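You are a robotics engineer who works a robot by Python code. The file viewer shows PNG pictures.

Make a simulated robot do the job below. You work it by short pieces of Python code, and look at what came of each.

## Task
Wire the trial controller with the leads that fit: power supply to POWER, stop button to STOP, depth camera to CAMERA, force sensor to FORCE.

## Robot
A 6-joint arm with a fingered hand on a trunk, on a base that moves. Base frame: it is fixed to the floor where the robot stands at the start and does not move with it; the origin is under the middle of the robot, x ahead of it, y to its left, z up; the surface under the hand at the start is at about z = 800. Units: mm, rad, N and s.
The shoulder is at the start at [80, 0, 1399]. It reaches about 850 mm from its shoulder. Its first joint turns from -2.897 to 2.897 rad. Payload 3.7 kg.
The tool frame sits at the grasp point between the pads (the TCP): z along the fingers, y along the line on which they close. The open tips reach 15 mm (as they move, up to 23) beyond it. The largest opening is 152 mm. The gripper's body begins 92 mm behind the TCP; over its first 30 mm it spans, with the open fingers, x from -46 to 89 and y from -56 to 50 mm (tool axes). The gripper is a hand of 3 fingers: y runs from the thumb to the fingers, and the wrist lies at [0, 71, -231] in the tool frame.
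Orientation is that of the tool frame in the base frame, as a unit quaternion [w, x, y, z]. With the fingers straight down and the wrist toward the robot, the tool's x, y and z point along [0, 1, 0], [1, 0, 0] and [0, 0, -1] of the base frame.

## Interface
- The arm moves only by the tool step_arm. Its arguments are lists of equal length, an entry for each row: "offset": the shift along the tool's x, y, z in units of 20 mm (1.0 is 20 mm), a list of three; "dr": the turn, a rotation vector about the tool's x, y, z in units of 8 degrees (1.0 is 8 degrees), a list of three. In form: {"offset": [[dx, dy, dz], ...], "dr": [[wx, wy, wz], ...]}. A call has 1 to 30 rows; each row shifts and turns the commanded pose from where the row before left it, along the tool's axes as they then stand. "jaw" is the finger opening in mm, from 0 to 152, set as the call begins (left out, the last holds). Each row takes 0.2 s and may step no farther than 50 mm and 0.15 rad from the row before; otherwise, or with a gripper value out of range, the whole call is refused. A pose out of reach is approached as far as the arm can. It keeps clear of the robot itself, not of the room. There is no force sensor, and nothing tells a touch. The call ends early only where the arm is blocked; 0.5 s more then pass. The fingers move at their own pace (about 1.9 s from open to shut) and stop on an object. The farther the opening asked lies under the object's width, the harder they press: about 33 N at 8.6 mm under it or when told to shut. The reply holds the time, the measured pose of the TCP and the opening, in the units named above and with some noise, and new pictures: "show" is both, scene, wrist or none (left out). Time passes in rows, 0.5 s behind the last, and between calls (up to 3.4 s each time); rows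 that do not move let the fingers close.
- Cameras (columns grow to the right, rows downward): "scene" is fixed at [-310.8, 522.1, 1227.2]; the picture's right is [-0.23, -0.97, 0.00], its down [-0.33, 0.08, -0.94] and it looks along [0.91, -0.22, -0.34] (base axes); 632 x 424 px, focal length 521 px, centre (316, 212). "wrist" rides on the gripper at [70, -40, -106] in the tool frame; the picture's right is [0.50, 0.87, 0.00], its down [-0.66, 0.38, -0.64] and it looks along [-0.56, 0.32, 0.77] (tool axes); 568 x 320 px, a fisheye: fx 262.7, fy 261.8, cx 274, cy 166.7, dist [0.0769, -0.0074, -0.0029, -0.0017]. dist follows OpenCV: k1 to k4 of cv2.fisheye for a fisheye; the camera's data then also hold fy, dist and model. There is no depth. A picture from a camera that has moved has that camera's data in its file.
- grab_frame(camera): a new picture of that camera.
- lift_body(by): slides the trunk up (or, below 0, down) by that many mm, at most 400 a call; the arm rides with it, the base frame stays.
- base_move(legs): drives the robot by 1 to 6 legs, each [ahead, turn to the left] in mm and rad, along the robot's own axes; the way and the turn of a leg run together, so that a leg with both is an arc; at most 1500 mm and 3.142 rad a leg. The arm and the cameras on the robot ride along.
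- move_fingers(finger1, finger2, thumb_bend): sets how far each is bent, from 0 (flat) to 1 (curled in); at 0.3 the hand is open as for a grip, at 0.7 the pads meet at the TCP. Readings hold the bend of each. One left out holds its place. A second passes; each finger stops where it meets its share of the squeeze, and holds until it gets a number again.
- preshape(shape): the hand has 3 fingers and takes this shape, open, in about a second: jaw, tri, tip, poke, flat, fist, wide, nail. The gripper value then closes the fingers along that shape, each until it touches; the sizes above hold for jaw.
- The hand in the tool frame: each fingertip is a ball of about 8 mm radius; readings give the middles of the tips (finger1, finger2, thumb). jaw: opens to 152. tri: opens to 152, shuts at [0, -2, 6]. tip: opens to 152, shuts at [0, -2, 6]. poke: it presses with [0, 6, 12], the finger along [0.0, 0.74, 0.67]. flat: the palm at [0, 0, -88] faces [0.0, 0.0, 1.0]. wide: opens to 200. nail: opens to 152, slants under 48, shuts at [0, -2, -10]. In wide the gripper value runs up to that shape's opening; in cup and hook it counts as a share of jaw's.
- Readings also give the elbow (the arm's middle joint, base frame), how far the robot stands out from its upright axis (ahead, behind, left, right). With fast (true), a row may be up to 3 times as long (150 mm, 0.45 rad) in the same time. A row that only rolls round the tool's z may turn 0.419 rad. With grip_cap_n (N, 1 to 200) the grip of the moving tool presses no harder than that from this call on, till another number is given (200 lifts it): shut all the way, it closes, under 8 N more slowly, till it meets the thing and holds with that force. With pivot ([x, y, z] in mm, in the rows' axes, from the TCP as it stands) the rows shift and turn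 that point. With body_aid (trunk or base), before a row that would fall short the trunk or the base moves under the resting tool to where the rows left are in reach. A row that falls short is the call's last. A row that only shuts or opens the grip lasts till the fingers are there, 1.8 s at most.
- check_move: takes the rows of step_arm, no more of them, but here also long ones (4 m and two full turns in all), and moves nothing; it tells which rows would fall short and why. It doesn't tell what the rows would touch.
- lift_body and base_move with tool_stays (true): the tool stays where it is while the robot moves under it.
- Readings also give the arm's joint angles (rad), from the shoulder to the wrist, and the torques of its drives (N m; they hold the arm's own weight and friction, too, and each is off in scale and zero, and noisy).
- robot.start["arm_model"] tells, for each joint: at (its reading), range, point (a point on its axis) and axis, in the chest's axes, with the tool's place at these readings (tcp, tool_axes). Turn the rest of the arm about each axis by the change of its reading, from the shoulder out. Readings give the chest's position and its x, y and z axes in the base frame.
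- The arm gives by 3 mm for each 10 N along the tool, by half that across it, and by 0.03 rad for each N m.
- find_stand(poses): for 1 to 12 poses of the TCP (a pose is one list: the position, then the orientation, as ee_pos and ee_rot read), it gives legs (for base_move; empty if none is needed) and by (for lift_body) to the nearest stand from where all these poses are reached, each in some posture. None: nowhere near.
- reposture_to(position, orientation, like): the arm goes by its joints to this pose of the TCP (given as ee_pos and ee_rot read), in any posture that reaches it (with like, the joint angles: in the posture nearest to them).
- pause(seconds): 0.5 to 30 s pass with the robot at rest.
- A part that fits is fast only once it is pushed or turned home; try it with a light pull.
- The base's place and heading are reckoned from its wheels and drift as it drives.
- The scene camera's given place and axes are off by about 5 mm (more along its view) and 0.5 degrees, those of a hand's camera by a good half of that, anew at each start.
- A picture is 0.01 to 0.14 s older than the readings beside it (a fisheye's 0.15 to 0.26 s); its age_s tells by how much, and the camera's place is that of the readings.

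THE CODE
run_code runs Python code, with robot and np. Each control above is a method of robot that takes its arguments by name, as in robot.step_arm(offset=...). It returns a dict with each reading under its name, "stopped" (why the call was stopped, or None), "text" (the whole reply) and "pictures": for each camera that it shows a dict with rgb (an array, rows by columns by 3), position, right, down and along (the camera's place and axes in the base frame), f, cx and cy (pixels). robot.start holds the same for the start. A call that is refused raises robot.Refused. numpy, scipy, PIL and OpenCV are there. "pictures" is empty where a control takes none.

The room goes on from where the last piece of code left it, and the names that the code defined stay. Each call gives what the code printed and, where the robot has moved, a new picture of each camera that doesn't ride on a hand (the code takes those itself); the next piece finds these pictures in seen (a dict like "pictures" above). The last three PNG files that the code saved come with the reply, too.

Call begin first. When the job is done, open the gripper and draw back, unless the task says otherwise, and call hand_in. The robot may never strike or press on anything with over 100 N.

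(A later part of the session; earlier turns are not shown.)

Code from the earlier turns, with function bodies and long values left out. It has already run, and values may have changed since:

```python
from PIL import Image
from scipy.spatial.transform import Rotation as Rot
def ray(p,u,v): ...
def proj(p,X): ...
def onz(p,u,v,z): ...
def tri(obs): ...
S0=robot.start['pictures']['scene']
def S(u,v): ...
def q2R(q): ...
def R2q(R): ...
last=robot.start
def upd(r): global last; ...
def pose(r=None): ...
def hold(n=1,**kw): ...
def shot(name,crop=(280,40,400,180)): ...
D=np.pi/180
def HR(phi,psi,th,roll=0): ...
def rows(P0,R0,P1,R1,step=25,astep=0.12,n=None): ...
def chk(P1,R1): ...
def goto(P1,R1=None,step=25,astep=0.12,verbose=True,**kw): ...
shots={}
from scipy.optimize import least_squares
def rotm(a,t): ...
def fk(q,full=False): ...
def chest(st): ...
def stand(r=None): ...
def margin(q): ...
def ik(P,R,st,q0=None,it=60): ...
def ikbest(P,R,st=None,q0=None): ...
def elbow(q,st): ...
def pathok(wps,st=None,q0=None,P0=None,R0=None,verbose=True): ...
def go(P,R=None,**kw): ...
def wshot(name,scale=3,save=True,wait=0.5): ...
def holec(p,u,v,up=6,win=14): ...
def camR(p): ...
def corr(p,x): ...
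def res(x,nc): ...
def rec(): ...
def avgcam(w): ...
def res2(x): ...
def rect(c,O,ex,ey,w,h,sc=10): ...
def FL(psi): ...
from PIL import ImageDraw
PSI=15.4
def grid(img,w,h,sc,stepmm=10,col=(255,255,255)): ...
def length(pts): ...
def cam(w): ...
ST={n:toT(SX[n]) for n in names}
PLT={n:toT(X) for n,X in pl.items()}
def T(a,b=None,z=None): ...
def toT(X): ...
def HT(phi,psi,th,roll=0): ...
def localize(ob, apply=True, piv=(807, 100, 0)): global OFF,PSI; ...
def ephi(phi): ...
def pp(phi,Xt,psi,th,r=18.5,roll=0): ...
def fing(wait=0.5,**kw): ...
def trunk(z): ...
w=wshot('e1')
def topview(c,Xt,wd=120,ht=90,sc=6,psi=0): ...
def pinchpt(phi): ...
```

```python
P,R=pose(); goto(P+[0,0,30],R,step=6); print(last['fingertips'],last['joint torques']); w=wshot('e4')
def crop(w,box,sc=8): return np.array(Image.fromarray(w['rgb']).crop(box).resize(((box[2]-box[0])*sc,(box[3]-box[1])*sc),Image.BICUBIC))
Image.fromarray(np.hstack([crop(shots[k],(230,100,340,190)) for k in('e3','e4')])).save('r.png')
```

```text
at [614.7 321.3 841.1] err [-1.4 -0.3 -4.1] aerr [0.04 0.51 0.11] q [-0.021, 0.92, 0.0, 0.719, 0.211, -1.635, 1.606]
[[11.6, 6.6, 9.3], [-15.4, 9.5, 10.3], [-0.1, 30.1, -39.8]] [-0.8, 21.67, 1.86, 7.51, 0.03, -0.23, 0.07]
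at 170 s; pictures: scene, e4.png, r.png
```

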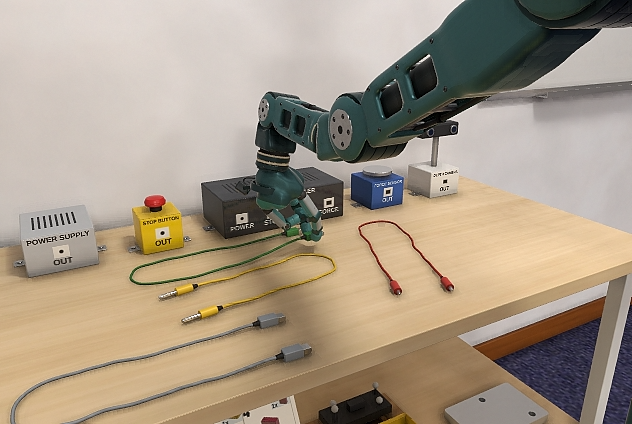

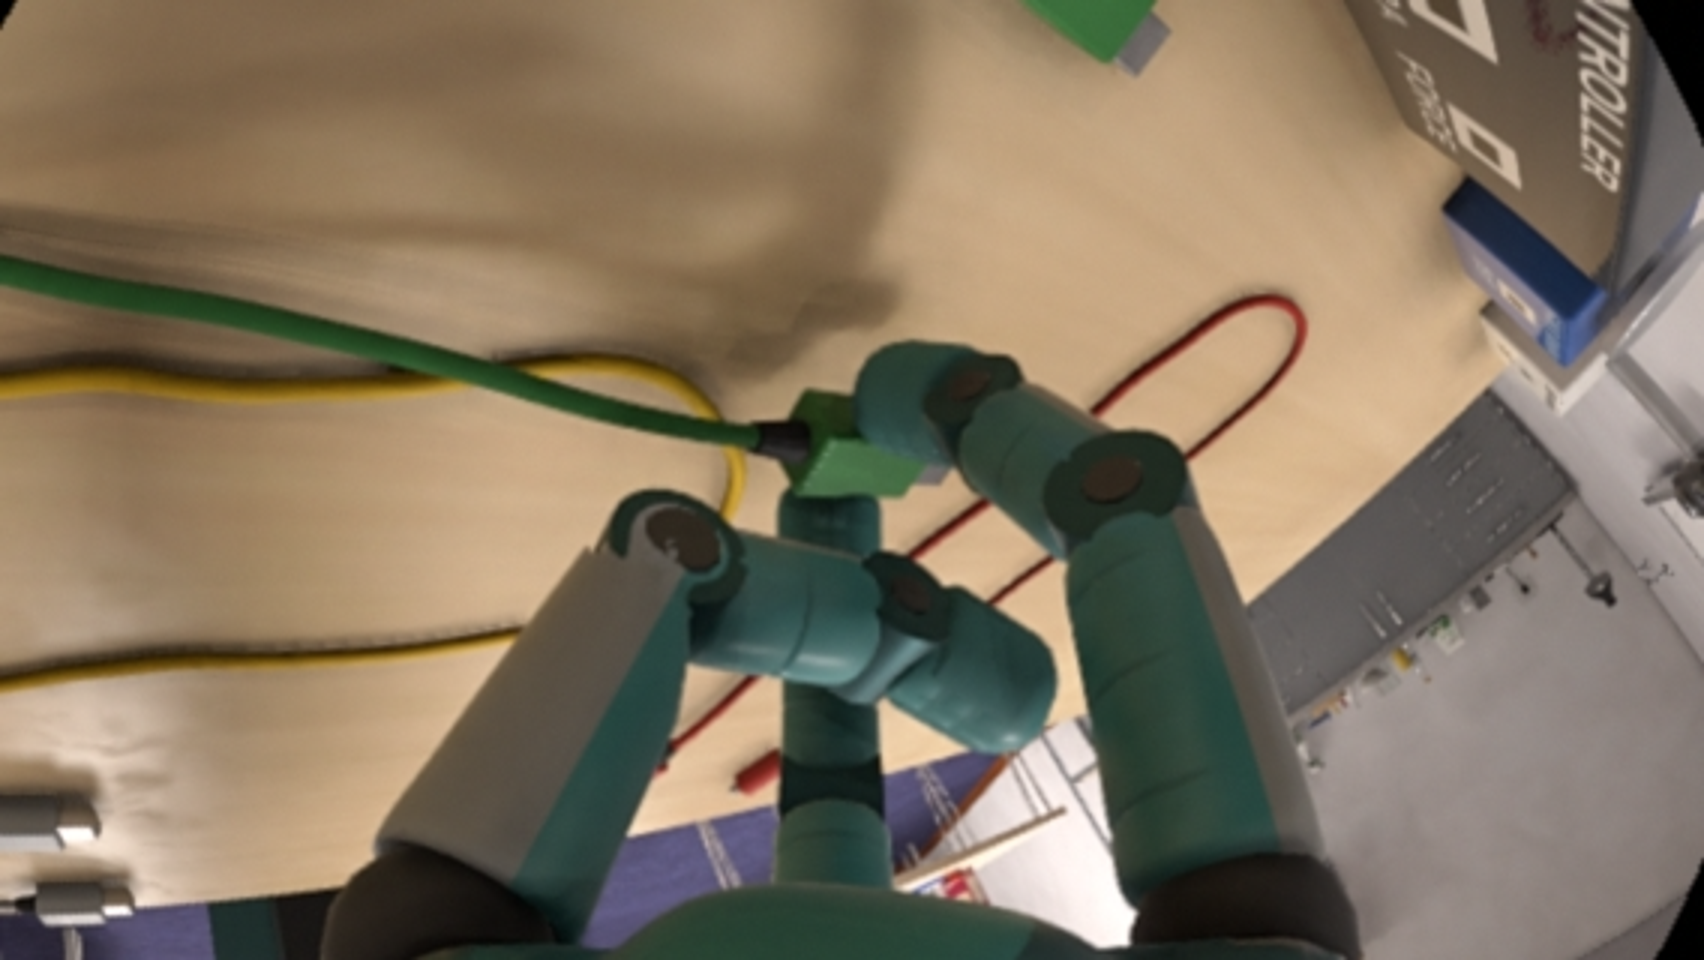

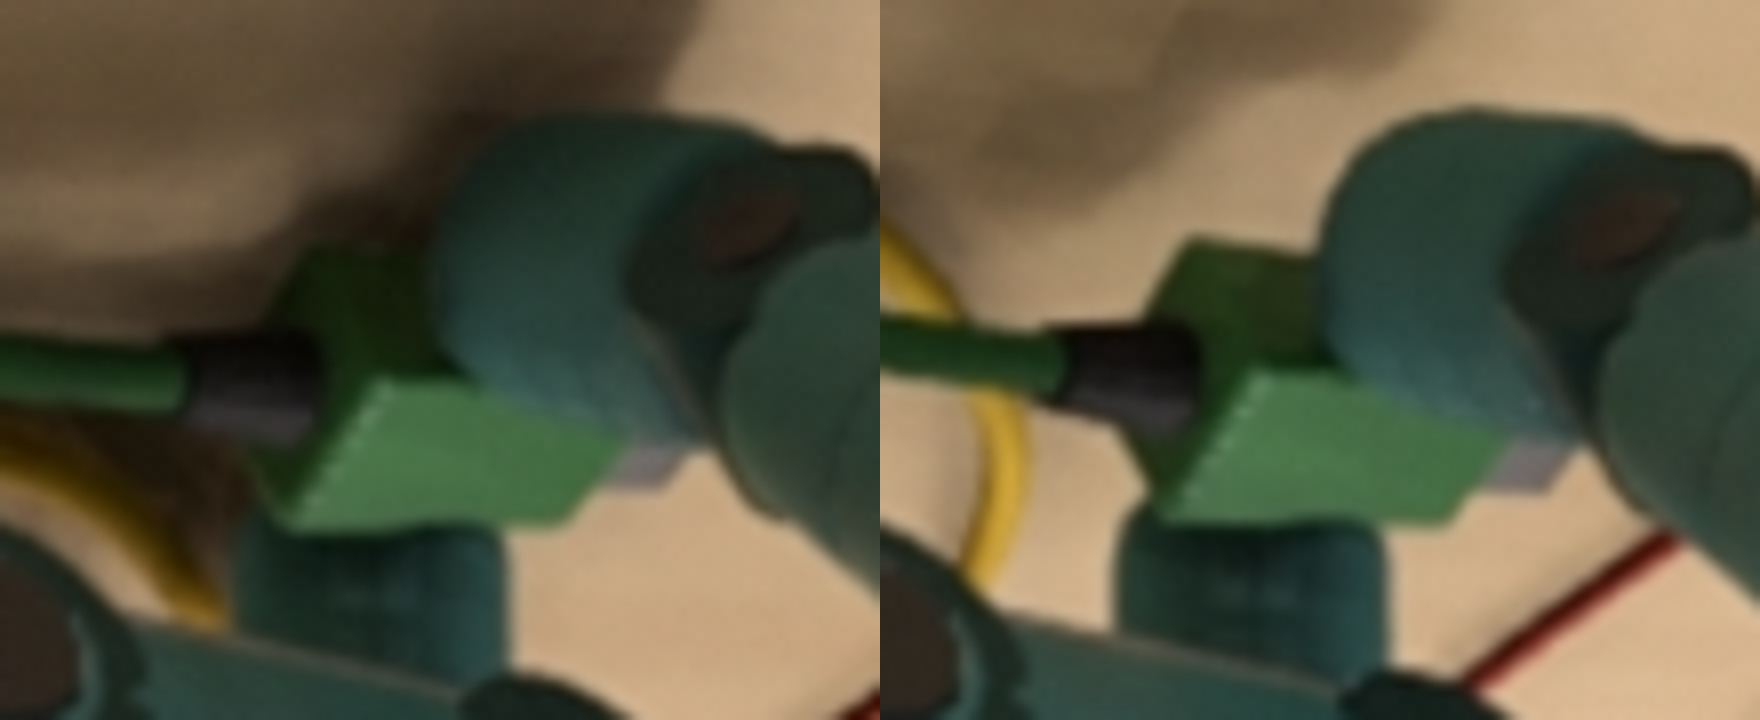

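```python
def T0(a,b,z): return np.array([a*np.cos(15.4*D)-b*np.sin(15.4*D),a*np.sin(15.4*D)+b*np.cos(15.4*D),z])
def tmap(c,a0=330,a1=830,b0=-450,b1=750,z=803,sc=1.4,old=False):
    f,l=FL(15.4 if old else PSI); O=(T0 if old else T)((a0+a1)/2,(b0+b1)/2,z)
    im=Image.fromarray(rect(c,O,-l,-f,b1-b0,a1-a0,sc)).convert('RGBA');ov=Image.new('RGBA',im.size,(0,0,0,0));d=ImageDraw.Draw(ov)
    st=100 if b1-b0>600 else 50
    for a in range(int(np.ceil(a0/st))*st,int(a1)+1,st):
        y=(a1-a)*sc;d.line([(0,y),(im.size[0],y)],fill=(0,0,255,70));d.text((2,y+1),str(a),fill=(0,0,160,255))
    for b in range(int(np.ceil(b0/st))*st,int(b1)+1,st):
        x=(b1-b)*sc;d.line([(x,0),(x,im.size[1])],fill=(0,0,255,70));d.text((x+2,im.size[1]-12),str(b),fill=(0,0,160,255))
    return Image.alpha_composite(im,ov).convert('RGB')
# calibrate the scene camera on the known points
sp={'power':(725,655),'stop':(817,638),'cam':(904,622),'force':(986,607),'fs':(1164,575),'sb':(487,698),'dc':(1335,544)}
pts=[(T0(*ST[n]),holec(S0,*S(*uv),win=6) or S(*uv)) for n,uv in sp.items()]
pts+=[(T0(*PLT[n]),S(*uv)) for n,uv in dict(g1=(875,696),g2=(935,741),y1=(553,869),y2=(625,935),gr1=(803,961),gr2=(876,1058),r1=(1186,860),r2=(1341,850)).items()]
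s=least_squares(lambda x:np.r_[np.ravel([proj(corr(S0,x),X)-uv for X,uv in pts])/0.4,x[:3]/8,x[3:]/0.6],np.zeros(6),loss='soft_l1')
XS=s.x;print(XS,s.fun[:-6].std()*0.4)
SC=corr(S0,XS)
o,d=ray(SC,*holec(S0,*S(183,754),win=6)); f0,l0=FL(15.4); Xp=o+d*(807.3-o@f0)/(d@f0); print('ps',Xp@f0,Xp@l0,Xp[2]); ST['ps']=np.array([807.3,Xp@l0,838.85])
def smap(name='m',**kw):
    c=dict(SC);c['rgb']=robot.grab_frame(camera='scene')['pictures']['scene']['rgb']; tmap(c,old=True,**kw).save(name+'.png')
tmap(SC,old=True).save('m.png')
```

```text
[ 3.82 -0.07 -1.13 -0.36 -0.24  0.19] 0.6812180922216791
ps 807.3 574.6211656043984 840.8559889380925
at 170 s; pictures: m.png
```

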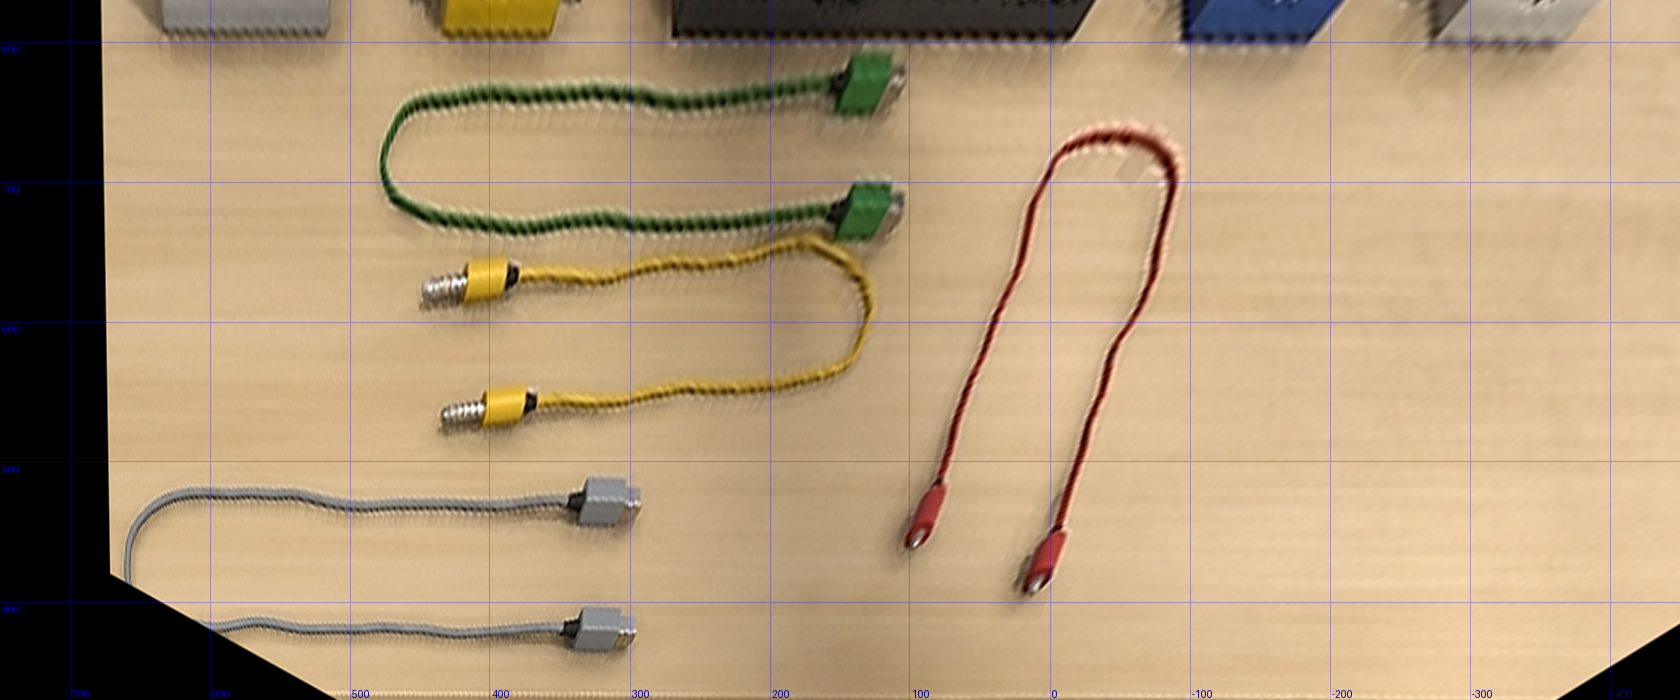

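```python
CMD=None
def sync():
    global CMD
    CMD=pose()
sync()
def goto(P1,R1=None,step=25,astep=0.12,verbose=True,free=True,**kw):
    global CMD
    P0,R0=CMD
    if R1 is None: R1=R0
    P1=np.array(P1,float)
    off,dr=rows(P0,R0,P1,R1,step,astep)
    for i in range(0,len(off),30):
        r=upd(robot.step_arm(offset=off[i:i+30],dr=dr[i:i+30],**kw))
        if r['stopped'] or 'out of reach' in r['text']:
            print('STOPPED',r['stopped'],[l for l in r['text'].split('\n') if 'reach' in l]); sync(); raise RuntimeError('stopped')
    P,R=pose()
    e=P-P1;ea=Rot.from_matrix(R@R1.T).as_rotvec()
    g=0.25 if free else 0
    CMD=(P1+g*e,Rot.from_rotvec(g*ea).as_matrix()@R1)
    if verbose: print('at',toT(P).round(1),'err',(toT(P)-toT(P1)).round(1),'aerr',(ea/D).round(1),'q',np.round(r['joint angles'],2))
    return r
def go(P,R=None,**kw):
    if R is None: R=CMD[1]
    w,m,q=pathok([(P,R)],verbose=False)
    if w>1 or (q[3]<0.55) or elbow(q,stand())[2]<900:
        pathok([(P,R)]); raise RuntimeError('not ok')
    return goto(P,R,**kw)
def trunk(z):
    d=z-stand()[3]
    if abs(d)>8:
        r=upd(robot.lift_body(by=float(d),tool_stays=True));print('trunk',r['chest position'][2],r['stopped'],'elbow',toT(r['elbow']).round())
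        sync()
def pp(phi,Xt,psi,th,r=16,roll=0,tz=9.5):
    R=HT(phi,psi,th,roll); return T(Xt)-R@(ephi(phi)*r/2+np.array([0,0,tz])),R
print(pinchpt(90))
for z in[1275,1310]:
    st=stand()[:3]+(z,);q0,e=ik(*pose(),st)
    pathok([pp(90,(640,20,850),-80,28),pp(90,(600,-100,850),-50,28),pp(90,(610,-145,840),-5,28),pp(90,(610,-145,810.5),-5,28)],st=st,q0=q0)
```

```text
[670.66 139.04 836.03]
  q [ 0.21  0.76  0.    1.09  0.21 -1.92  1.26] worst 0.0 margin 0.09 jump 0.08 elbow [ 374.  129. 1053.] min 1053
  q [ 0.49  0.71  0.    1.14  0.08 -2.01  0.43] worst 19.9 margin 0.0 jump 0.11 elbow [ 339.   65. 1039.] min 1038
  q [ 0.64  0.84  0.    0.9  -0.12 -1.92 -0.58] worst 19.9 margin 0.0 jump 0.11 elbow [ 341.   17. 1072.] min 1038
  q [ 0.64  0.84  0.    0.78 -0.11 -1.8  -0.56] worst 19.9 margin 0.0 jump 0.11 elbow [ 341.   16. 1073.] min 1038
  q [ 0.21  0.75  0.    0.98  0.2  -1.8   1.23] worst 0.1 margin 0.2 jump 0.12 elbow [ 371.  129. 1085.] min 1085
  q [ 0.5   0.68  0.    1.12  0.09 -1.99  0.41] worst 0.1 margin 0.01 jump 0.12 elbow [ 331.   68. 1066.] min 1066
  q [ 0.64  0.84  0.    0.76 -0.11 -1.78 -0.56] worst 0.1 margin 0.01 jump 0.12 elbow [ 342.   16. 1109.] min 1066
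  q [ 0.64  0.88  0.    0.56 -0.11 -1.62 -0.54] worst 0.1 margin 0.01 jump 0.12 elbow [ 348.   12. 1120.] min 1066
at 170 s; pictures: none, as the robot has not moved
```

```python
trunk(1305)
go(*pp(90,(645,20,842),-80,28),step=15)
go(*pp(90,(615,-110,838),-50,28),step=15)
go(*pp(90,(605,-145,825),-5,28),step=15,astep=0.08)
go(*pp(90,(605,-145,811),-5,28),step=4,free=False); print(pinchpt(90),last['joint torques']); w=wshot('e5')
```

```text
trunk 1305.0 None elbow [ 416.  190. 1136.]
at [643.9  31.4 845.3] err [ 0.9  0.  -1.3] aerr [ 0.4  0.  -0.3] q [ 0.21  0.78  0.    0.92  0.21 -1.77  1.23]
at [ 607.6 -101.5  842.3] err [ 0.  -0.4 -0.3] aerr [ 0.2 -0.1 -0.1] q [ 0.5   0.75  0.    0.96  0.09 -1.9   0.4 ]
at [ 594.6 -144.7  829.5] err [ 1.  -0.7 -0.1] aerr [ 0.2 -0.1 -0.1] q [ 0.65  0.83  0.    0.74 -0.11 -1.75 -0.56]
at [ 594.2 -144.7  814.4] err [ 0.6 -0.7 -1.2] aerr [ 0.3 -0.1 -0.2] q [ 0.65  0.84  0.    0.66 -0.1  -1.68 -0.56]
[ 605.66 -147.67  809.54] [-0.79, 20.23, 1.33, 6.47, -0.04, -0.14, 0.05]
at 180 s; pictures: scene, e5.png
```

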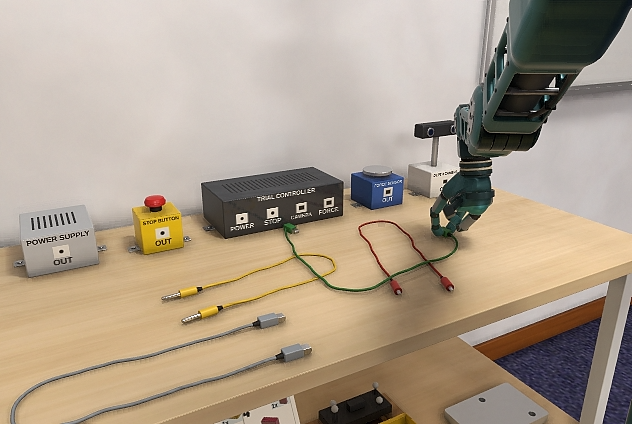

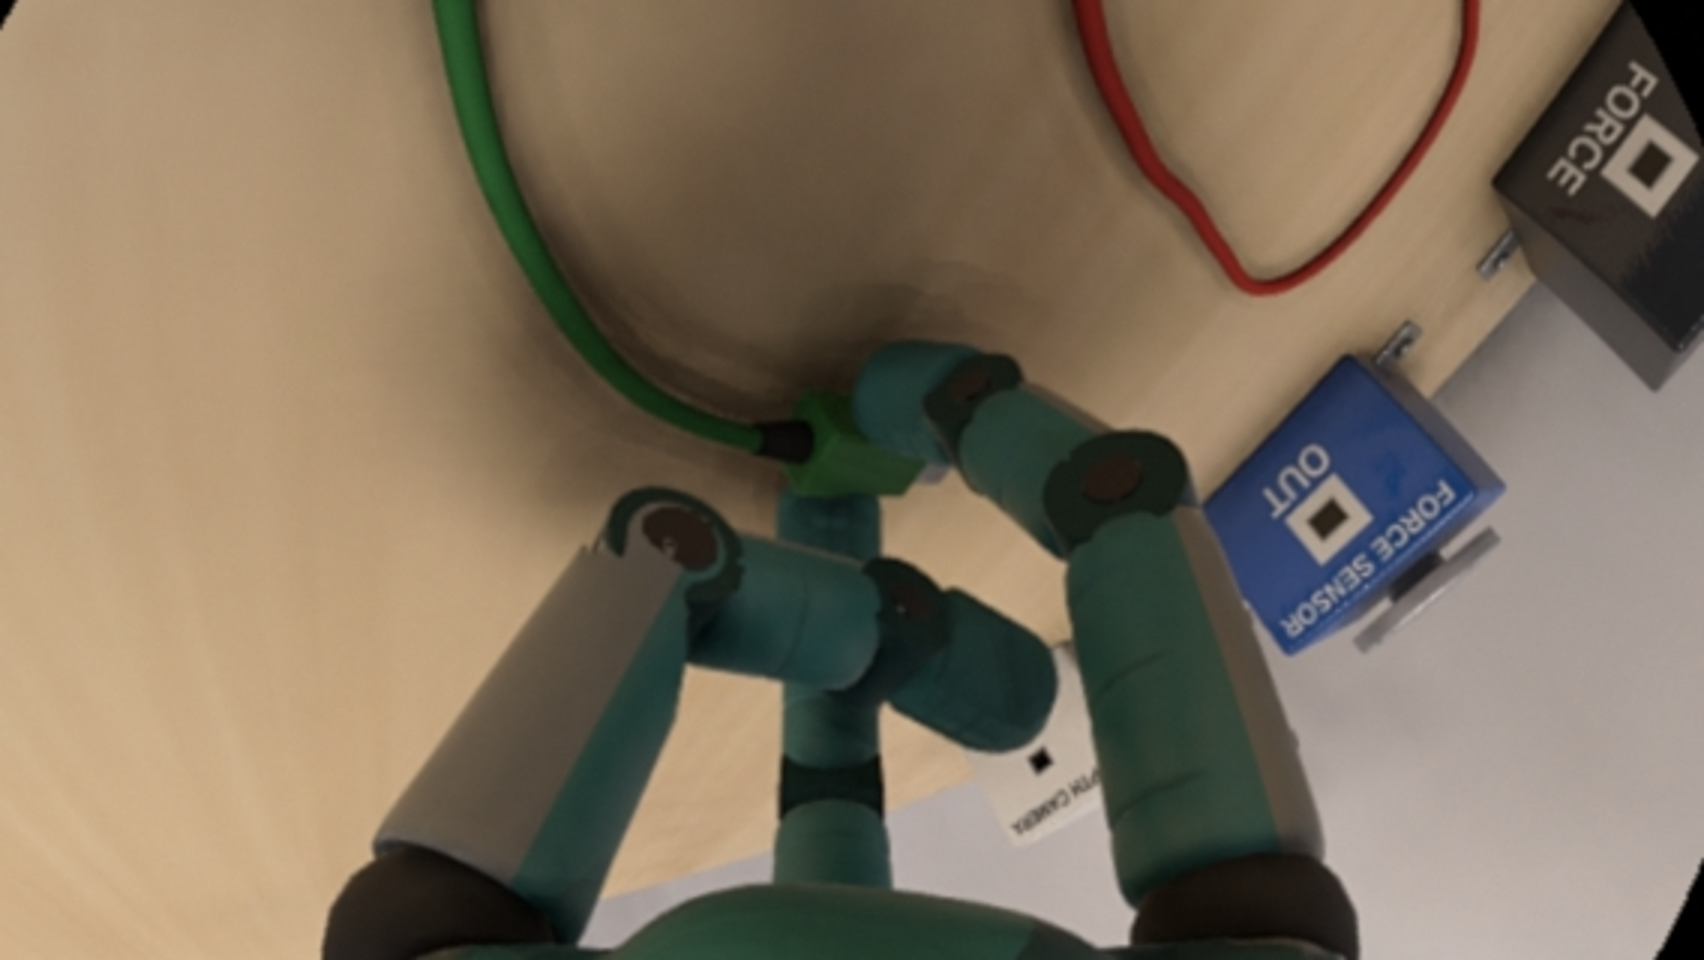

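```python
fing(finger1=0.58,finger2=0.58); wshot('e6')
go(*pp(90,(595,-130,870),-5,28),step=10)
go(*pp(90,(620,-50,900),-5,42),step=20)
smap()
```

```text
bend [0.57, 0.57, 1.0] tips [[27.8, 16.8, 6.6], [-29.0, 17.6, 5.7], [-0.1, 30.1, -39.8]] r [32.48 33.92 30.1 ]
at [ 582.6 -128.5  873.2] err [-0.9  0.5 -1.4] aerr [0.2 0.  0.3] q [ 0.64  0.74  0.    1.08 -0.12 -2.   -0.59]
  q [ 0.53  0.51  0.    1.54  0.02 -2.01 -0.43] worst 7.4 margin 0.0 jump 0.1 elbow [ 289.   83. 1025.] min 1025
Traceback (most recent call last):
  File "code36", line 4, in <module>
    go(*pp(90,(620,-50,900),-5,42),step=20)
    ~~^^^^^^^^^^^^^^^^^^^^^^^^^^^^^^^^^^^^^
  File "code34", line 27, in go
    pathok([(P,R)]); raise RuntimeError('not ok')
                     ^^^^^^^^^^^^^^^^^^^^^^^^^^^^
RuntimeError: not ok
at 184 s; pictures: scene, e6.png
```

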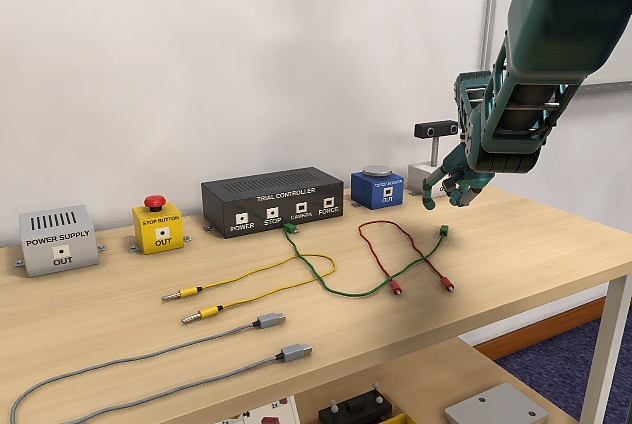

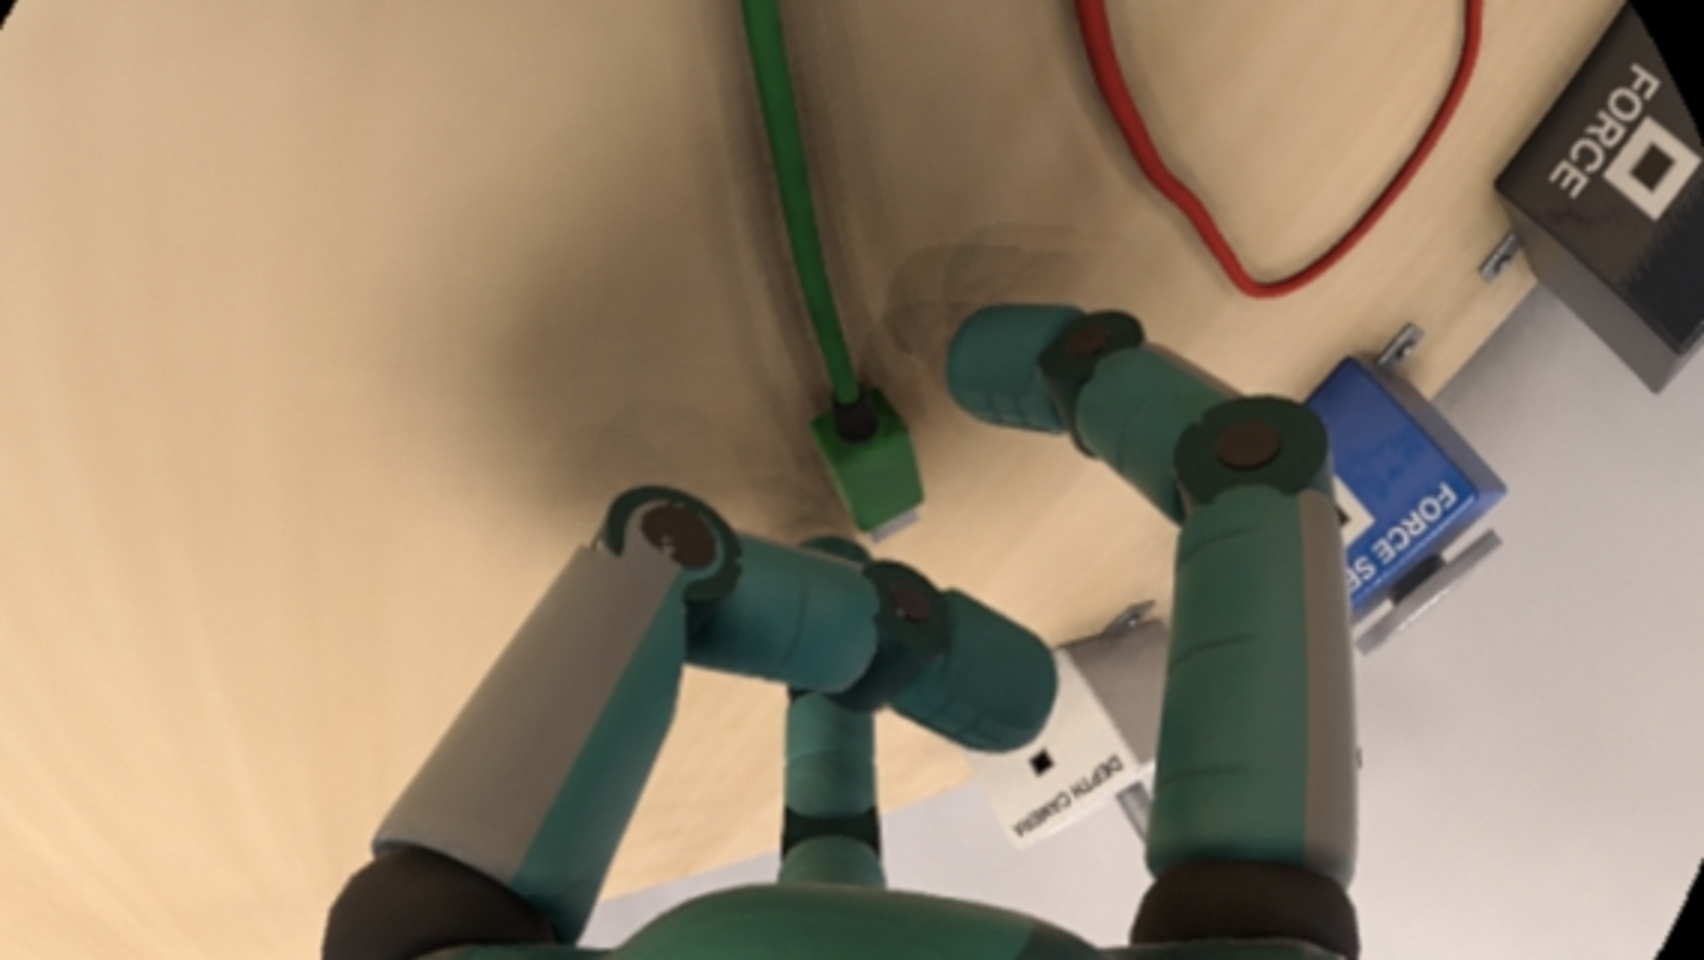

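```python
go(*pp(60,(620,-60,900),-5,42),step=20)
go(T(660,60,930),HT(20,0,40))
go(T(700,130,900),HT(-30,0,32))
fing(finger1=0.35,finger2=0.35,wait=0);fing(thumb_bend=0.4,wait=0);fing(finger2=1.0);fing(thumb_bend=0.58,finger1=0.6)
trunk(1230)
go(T(735,150,880),HT(-30,0,32))
w=wshot('f1'); tmap(cam(w),640,830,30,280,812,5).save('m.png')
```

```text
q [ 0.62  0.54  0.    1.45  0.38 -2.01  0.04] worst 14.6 margin 0.0 jump 0.08 elbow [ 286.   63. 1031.] min 1031
Traceback (most recent call last):
  File "code37", line 2, in <module>
    go(*pp(60,(620,-60,900),-5,42),step=20)
    ~~^^^^^^^^^^^^^^^^^^^^^^^^^^^^^^^^^^^^^
  File "code34", line 27, in go
    pathok([(P,R)]); raise RuntimeError('not ok')
                     ^^^^^^^^^^^^^^^^^^^^^^^^^^^^
RuntimeError: not ok
at 184 s; pictures: none, as the robot has not moved
```

```python
trunk(1370)
go(*pp(60,(620,-60,900),-5,42),step=20)
go(T(660,60,930),HT(20,0,40))
trunk(1240)
go(T(700,130,900),HT(-30,0,32))
fing(finger1=0.35,finger2=0.35,wait=0);fing(thumb_bend=0.4,wait=0);fing(finger2=1.0);fing(thumb_bend=0.58,finger1=0.6)
go(T(735,150,880),HT(-30,0,32))
w=wshot('f1'); tmap(cam(w),640,830,30,280,812,5).save('m.png')
```

```text
trunk 1368.8 None elbow [ 327.   26. 1142.]
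at [608.8 -58.1 903.5] err [1.1 0.8 1.8] aerr [-0.4  0.1 -0.2] q [ 0.61  0.52  0.    1.28  0.34 -1.86 -0.03]
at [660.7  60.1 928.4] err [ 0.7  0.1 -1.6] aerr [-0.1 -0.1 -0.1] q [ 0.43  0.49  0.    1.35  0.76 -1.72  0.73]
trunk 1242.9 None elbow [324.  87. 987.]
at [697.9 131.5 898.9] err [-2.1  1.5 -1.1] aerr [ 0.2  0.1 -0. ] q [ 0.26  0.53  0.    1.6   0.81 -1.39  1.82]
bend [0.35, 0.35, 1.0] tips [[65.0, 37.4, 6.6], [-65.1, 37.3, 6.0], [0.3, 29.3, -41.1]] r [74.99 75.03 29.3 ]
bend [0.35, 0.35, 0.52] tips [[65.0, 37.4, 6.6], [-65.1, 37.3, 6.0], [0.5, -49.7, 8.5]] r [74.99 75.03 49.7 ]
bend [0.35, 0.94, 0.41] tips [[65.0, 37.4, 6.6], [17.7, -10.4, -36.0], [-0.6, -64.6, 6.0]] r [74.99 20.53 64.6 ]
bend [0.6, 1.0, 0.58] tips [[24.1, 14.0, 5.6], [18.5, -10.4, -46.9], [1.0, -25.0, 1.2]] r [27.87 21.22 25.02]
at [734.6 151.5 879.1] err [-0.4  1.5 -0.9] aerr [-0.   0.1  0. ] q [ 0.2   0.6   0.    1.4   0.79 -1.26  1.76]
at 201 s; pictures: scene, f1.png, m.png
```

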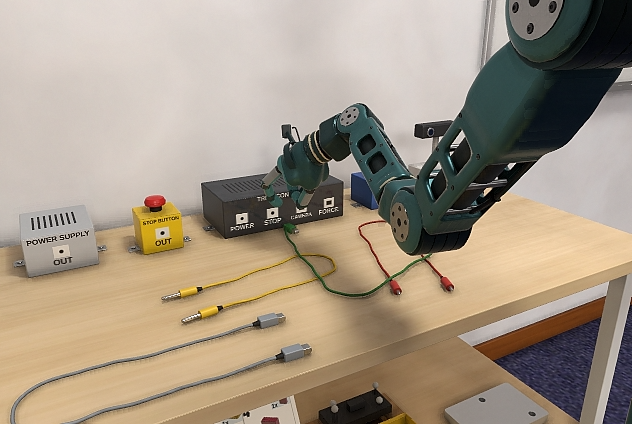

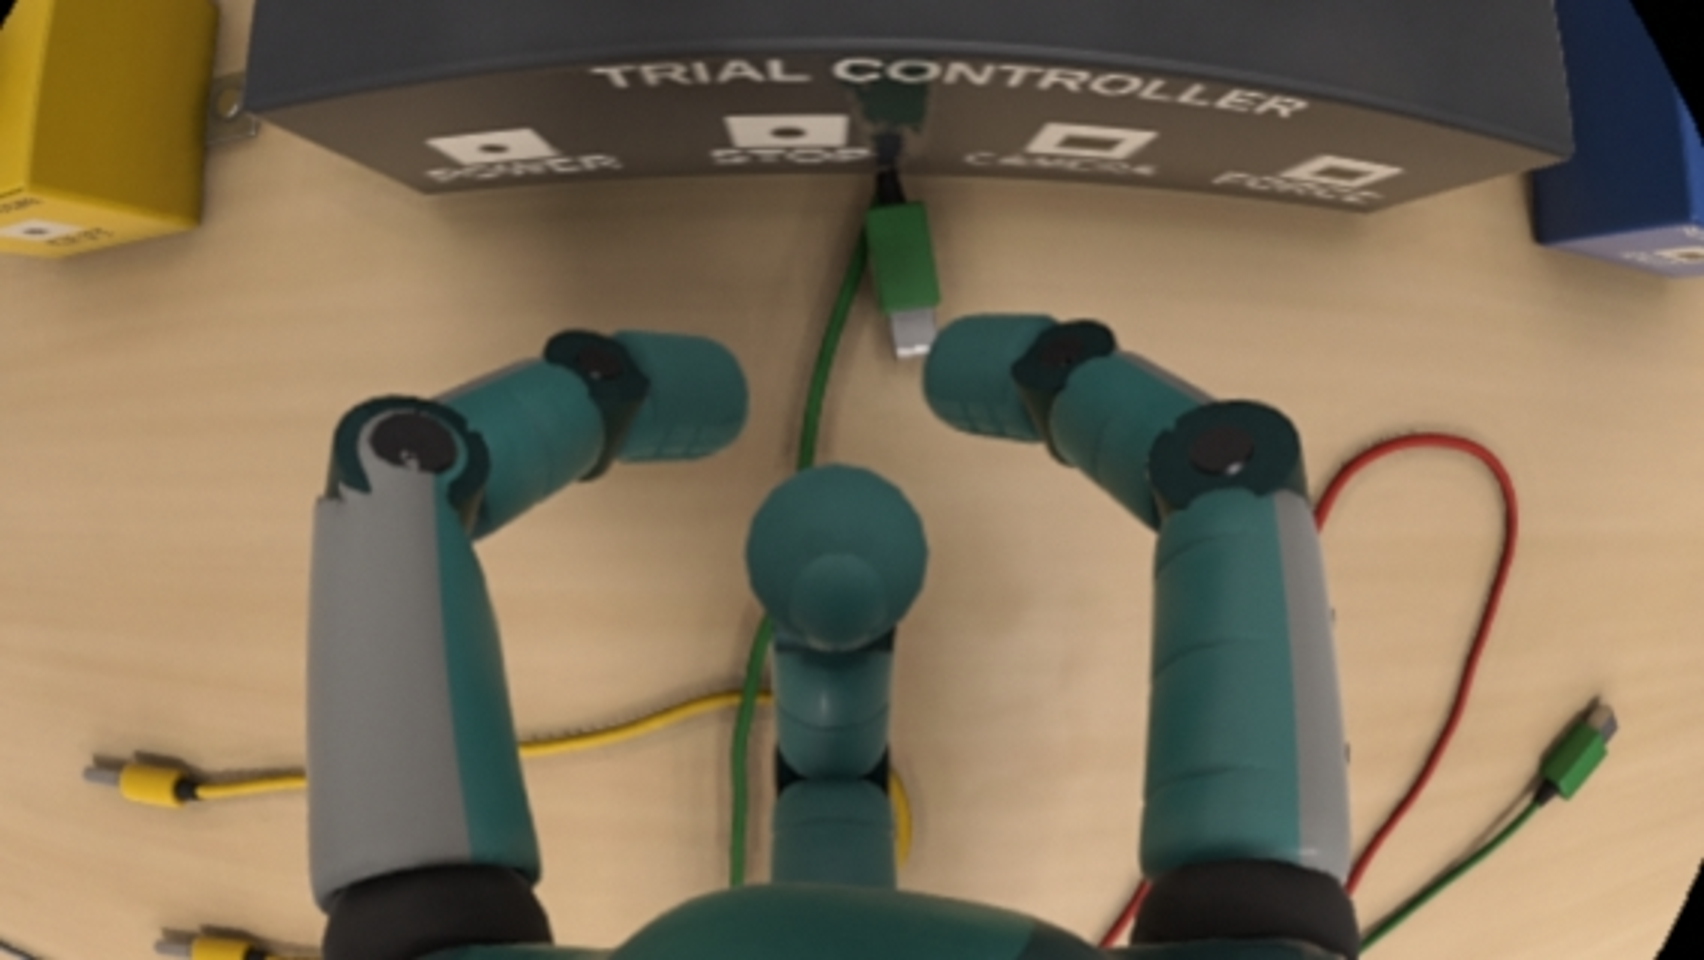

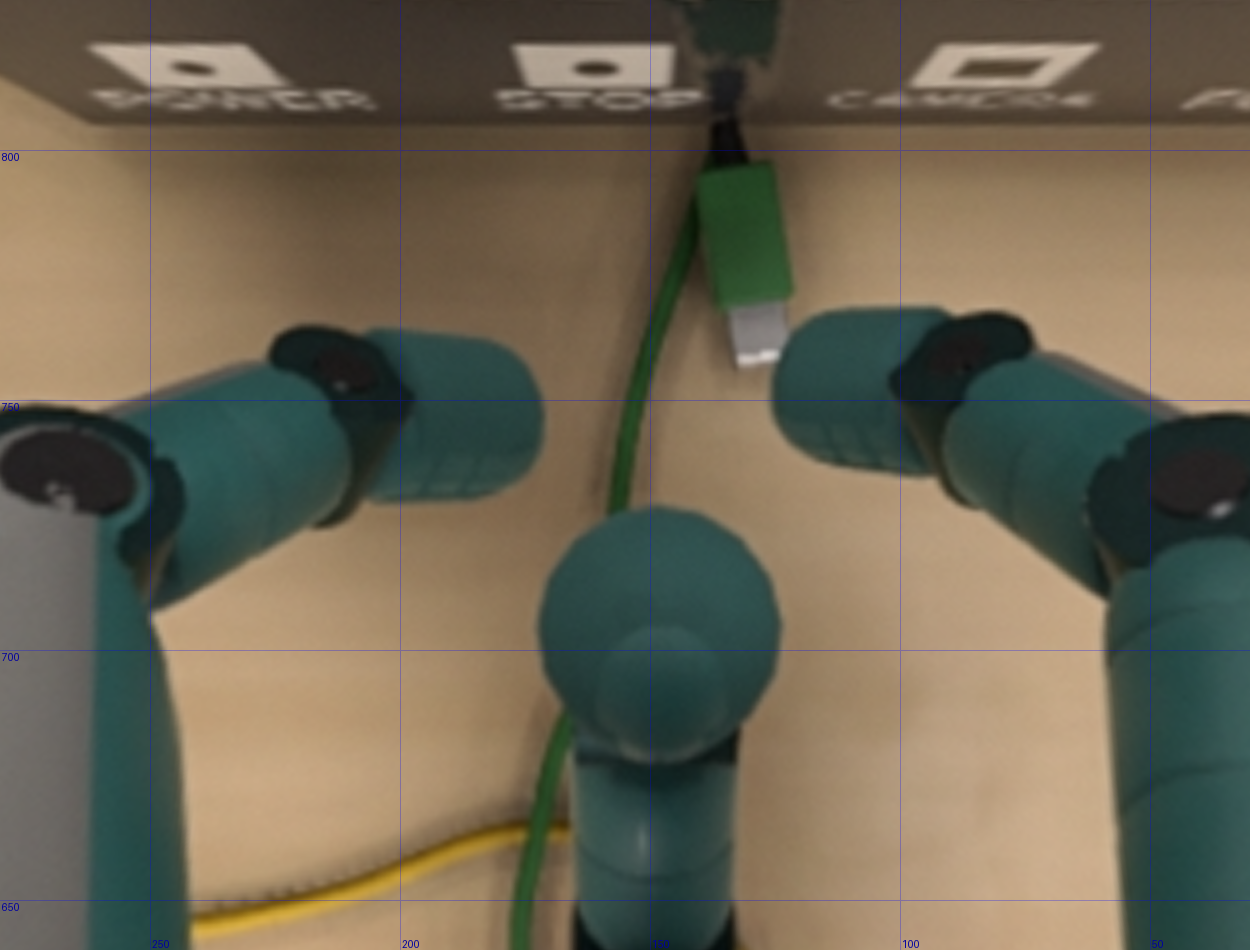

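```python
fing(thumb_bend=0.45,finger1=0.45)
go(T(735,135,870),HT(-30,0,55)); w=wshot('f2')
Image.fromarray(crop(w,(200,20,370,150),8)).save('r.png')
sc_=robot.grab_frame(camera='scene')['pictures']['scene']; Image.fromarray(crop(sc_,(240,190,360,280),10)).save('r2.png')
```

```text
bend [0.45, 1.0, 0.4] tips [[49.0, 28.4, 6.2], [18.5, -10.4, -46.9], [-0.5, -43.1, 0.9]] r [56.64 21.22 43.1 ]
at [734.8 134.4 869.6] err [-0.2 -0.6 -0.4] aerr [-0.2 -0.3  0. ] q [ 0.26  0.38  0.    1.45  1.15 -0.96  1.22]
at 204 s; pictures: scene, f2.png, r.png, r2.png
```

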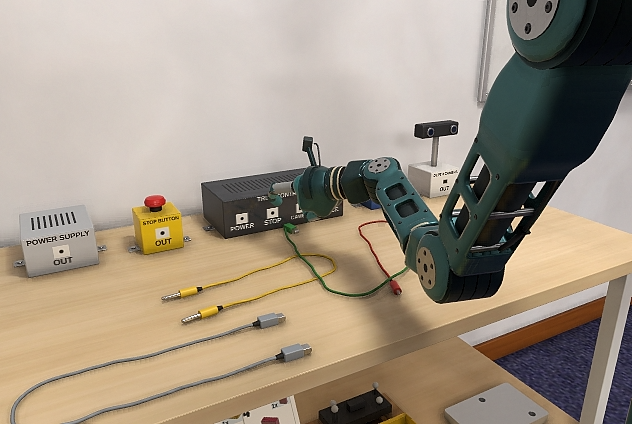

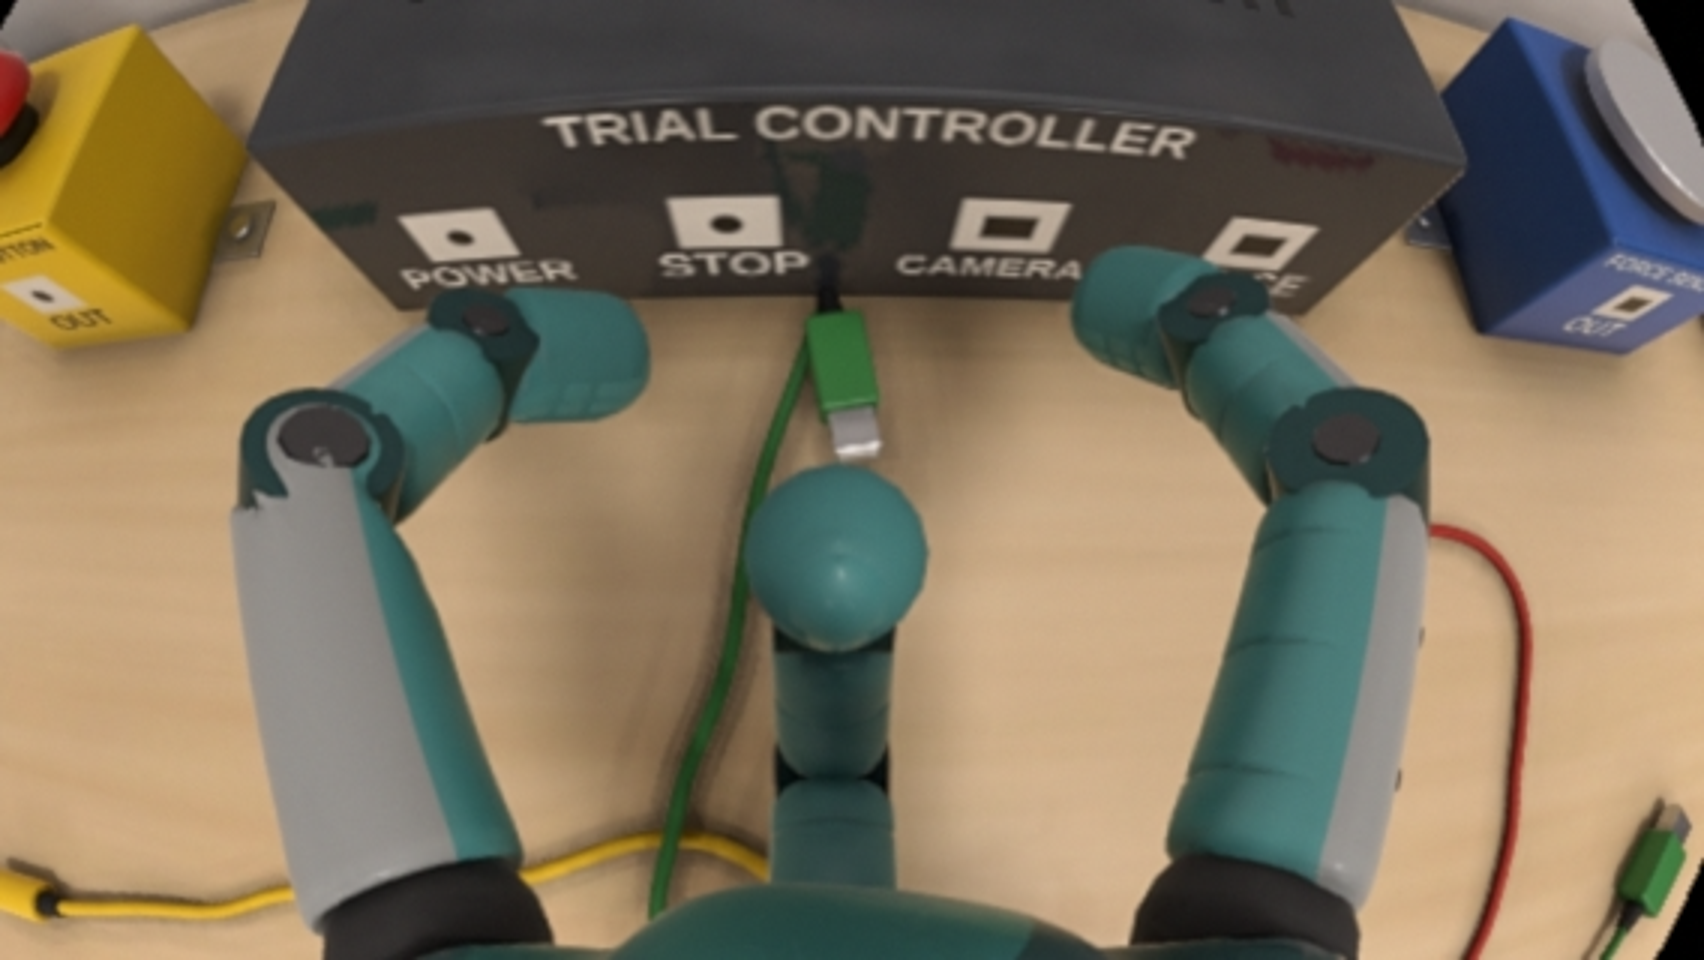

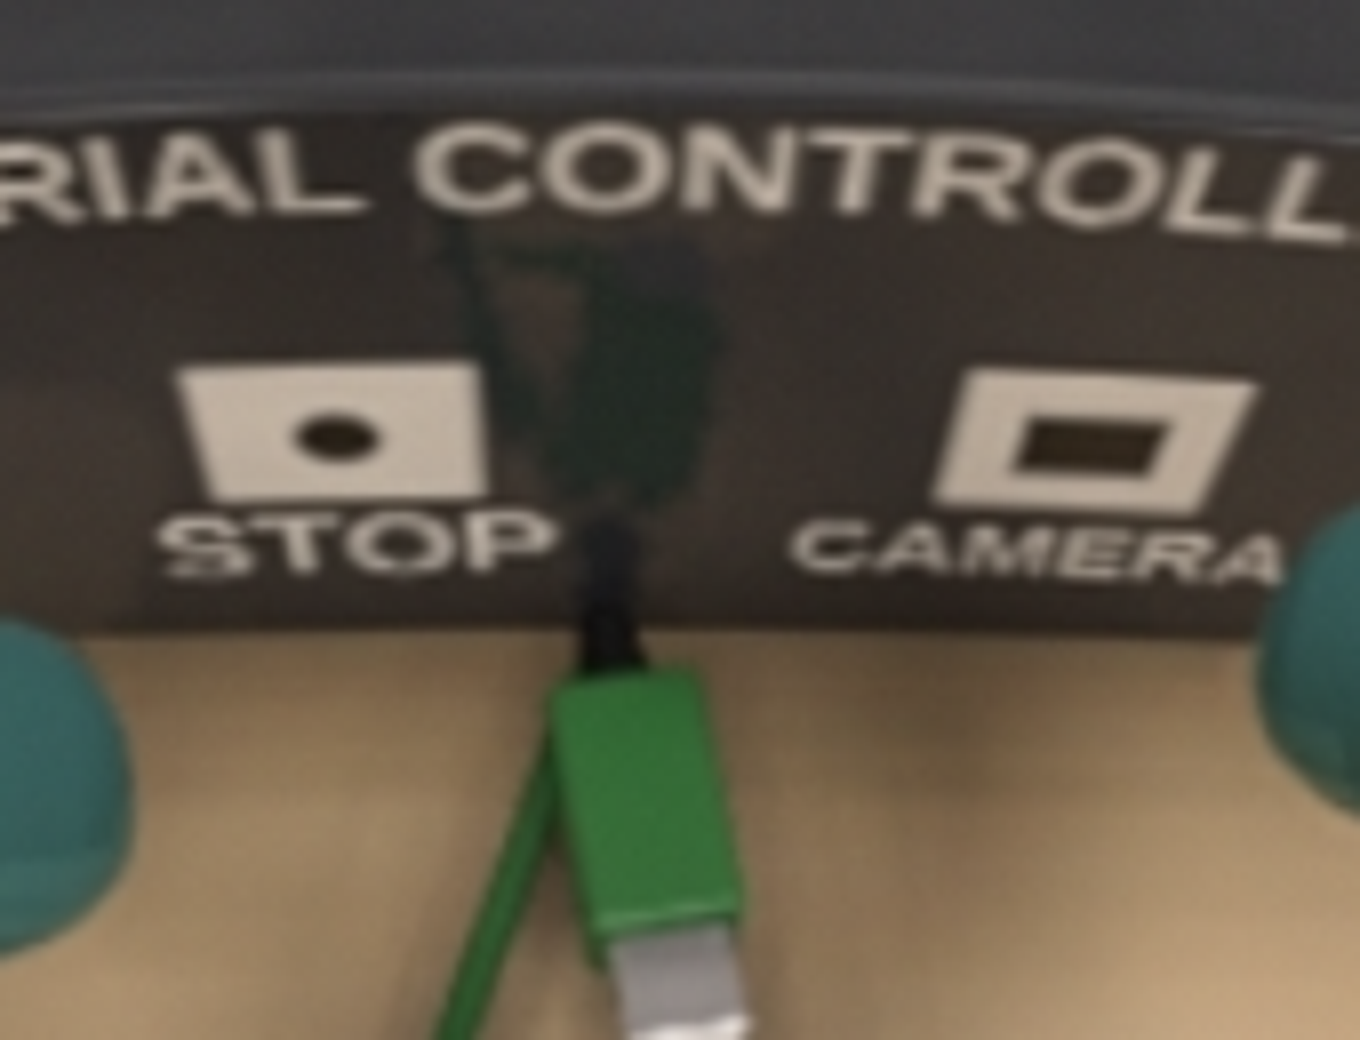

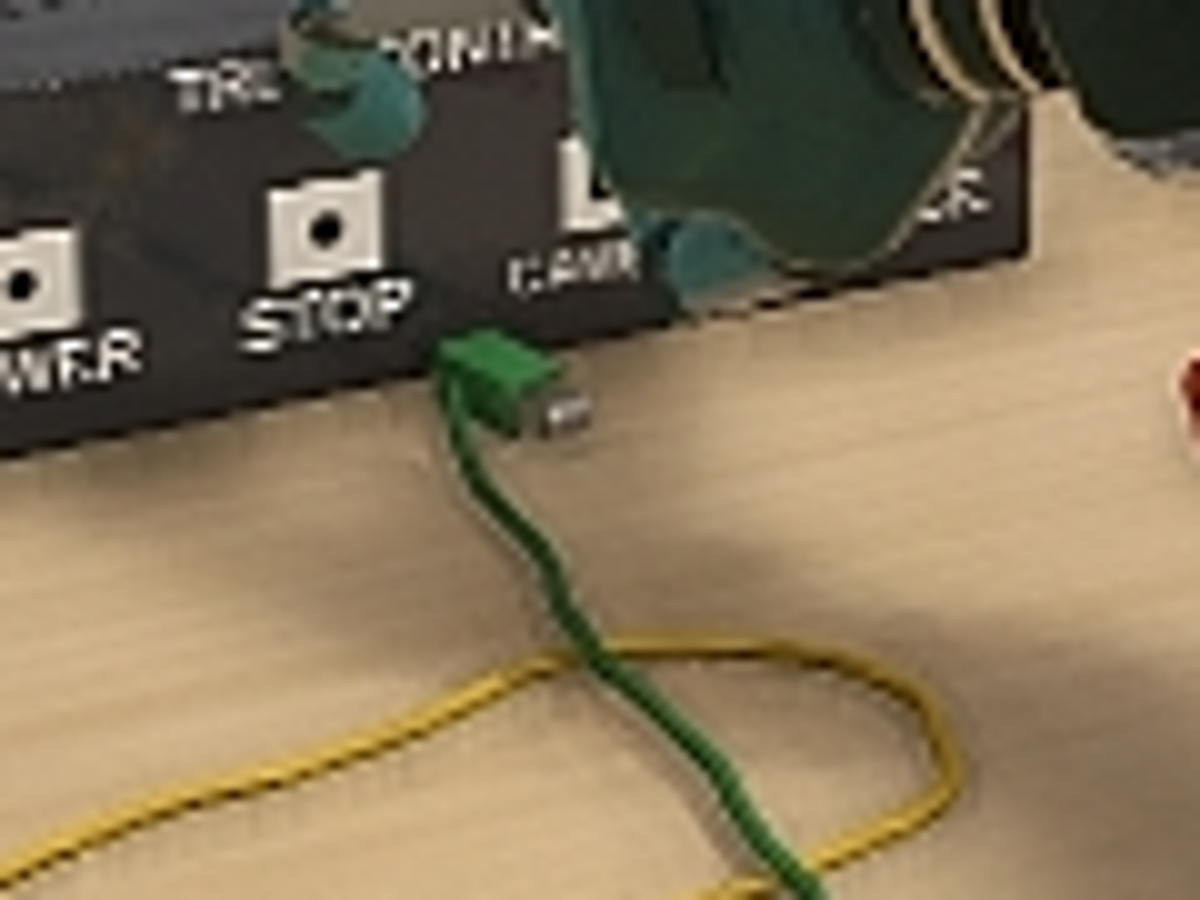

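```python
go(T(720,135,880),HT(-30,0,32))
for tb,fb in[(0.55,0.58),(0.6,0.62),(0.63,0.65),(0.75,0.75)]:
    fing(thumb_bend=tb,finger1=fb,wait=1)
wshot('f3')
fing(thumb_bend=0.55,finger1=0.58,wait=1)
```

```text
at [720.1 135.5 879.7] err [ 0.1  0.5 -0.3] aerr [-0.1  0.1  0.1] q [ 0.24  0.56  0.    1.46  0.81 -1.3   1.75]
bend [0.57, 1.0, 0.56] tips [[28.3, 15.3, 6.1], [18.5, -10.4, -46.9], [0.4, -29.0, 0.3]] r [32.17 21.22 29.  ]
bend [0.62, 1.0, 0.61] tips [[20.0, 11.1, 6.0], [18.5, -10.4, -46.9], [0.0, -21.0, 0.5]] r [22.87 21.22 21.  ]
bend [0.65, 1.0, 0.64] tips [[15.1, 8.6, 6.0], [18.5, -10.4, -46.9], [-1.0, -15.3, 0.8]] r [17.38 21.22 15.33]
bend [0.7, 1.0, 0.74] tips [[9.7, 4.8, 4.6], [18.5, -10.4, -46.9], [-0.4, -2.5, 0.1]] r [10.82 21.22  2.53]
bend [0.57, 1.0, 0.41] tips [[29.0, 17.5, 6.0], [18.5, -10.4, -46.9], [-0.4, -28.5, 0.7]] r [33.87 21.22 28.5 ]
at 216 s; pictures: scene, f3.png
```

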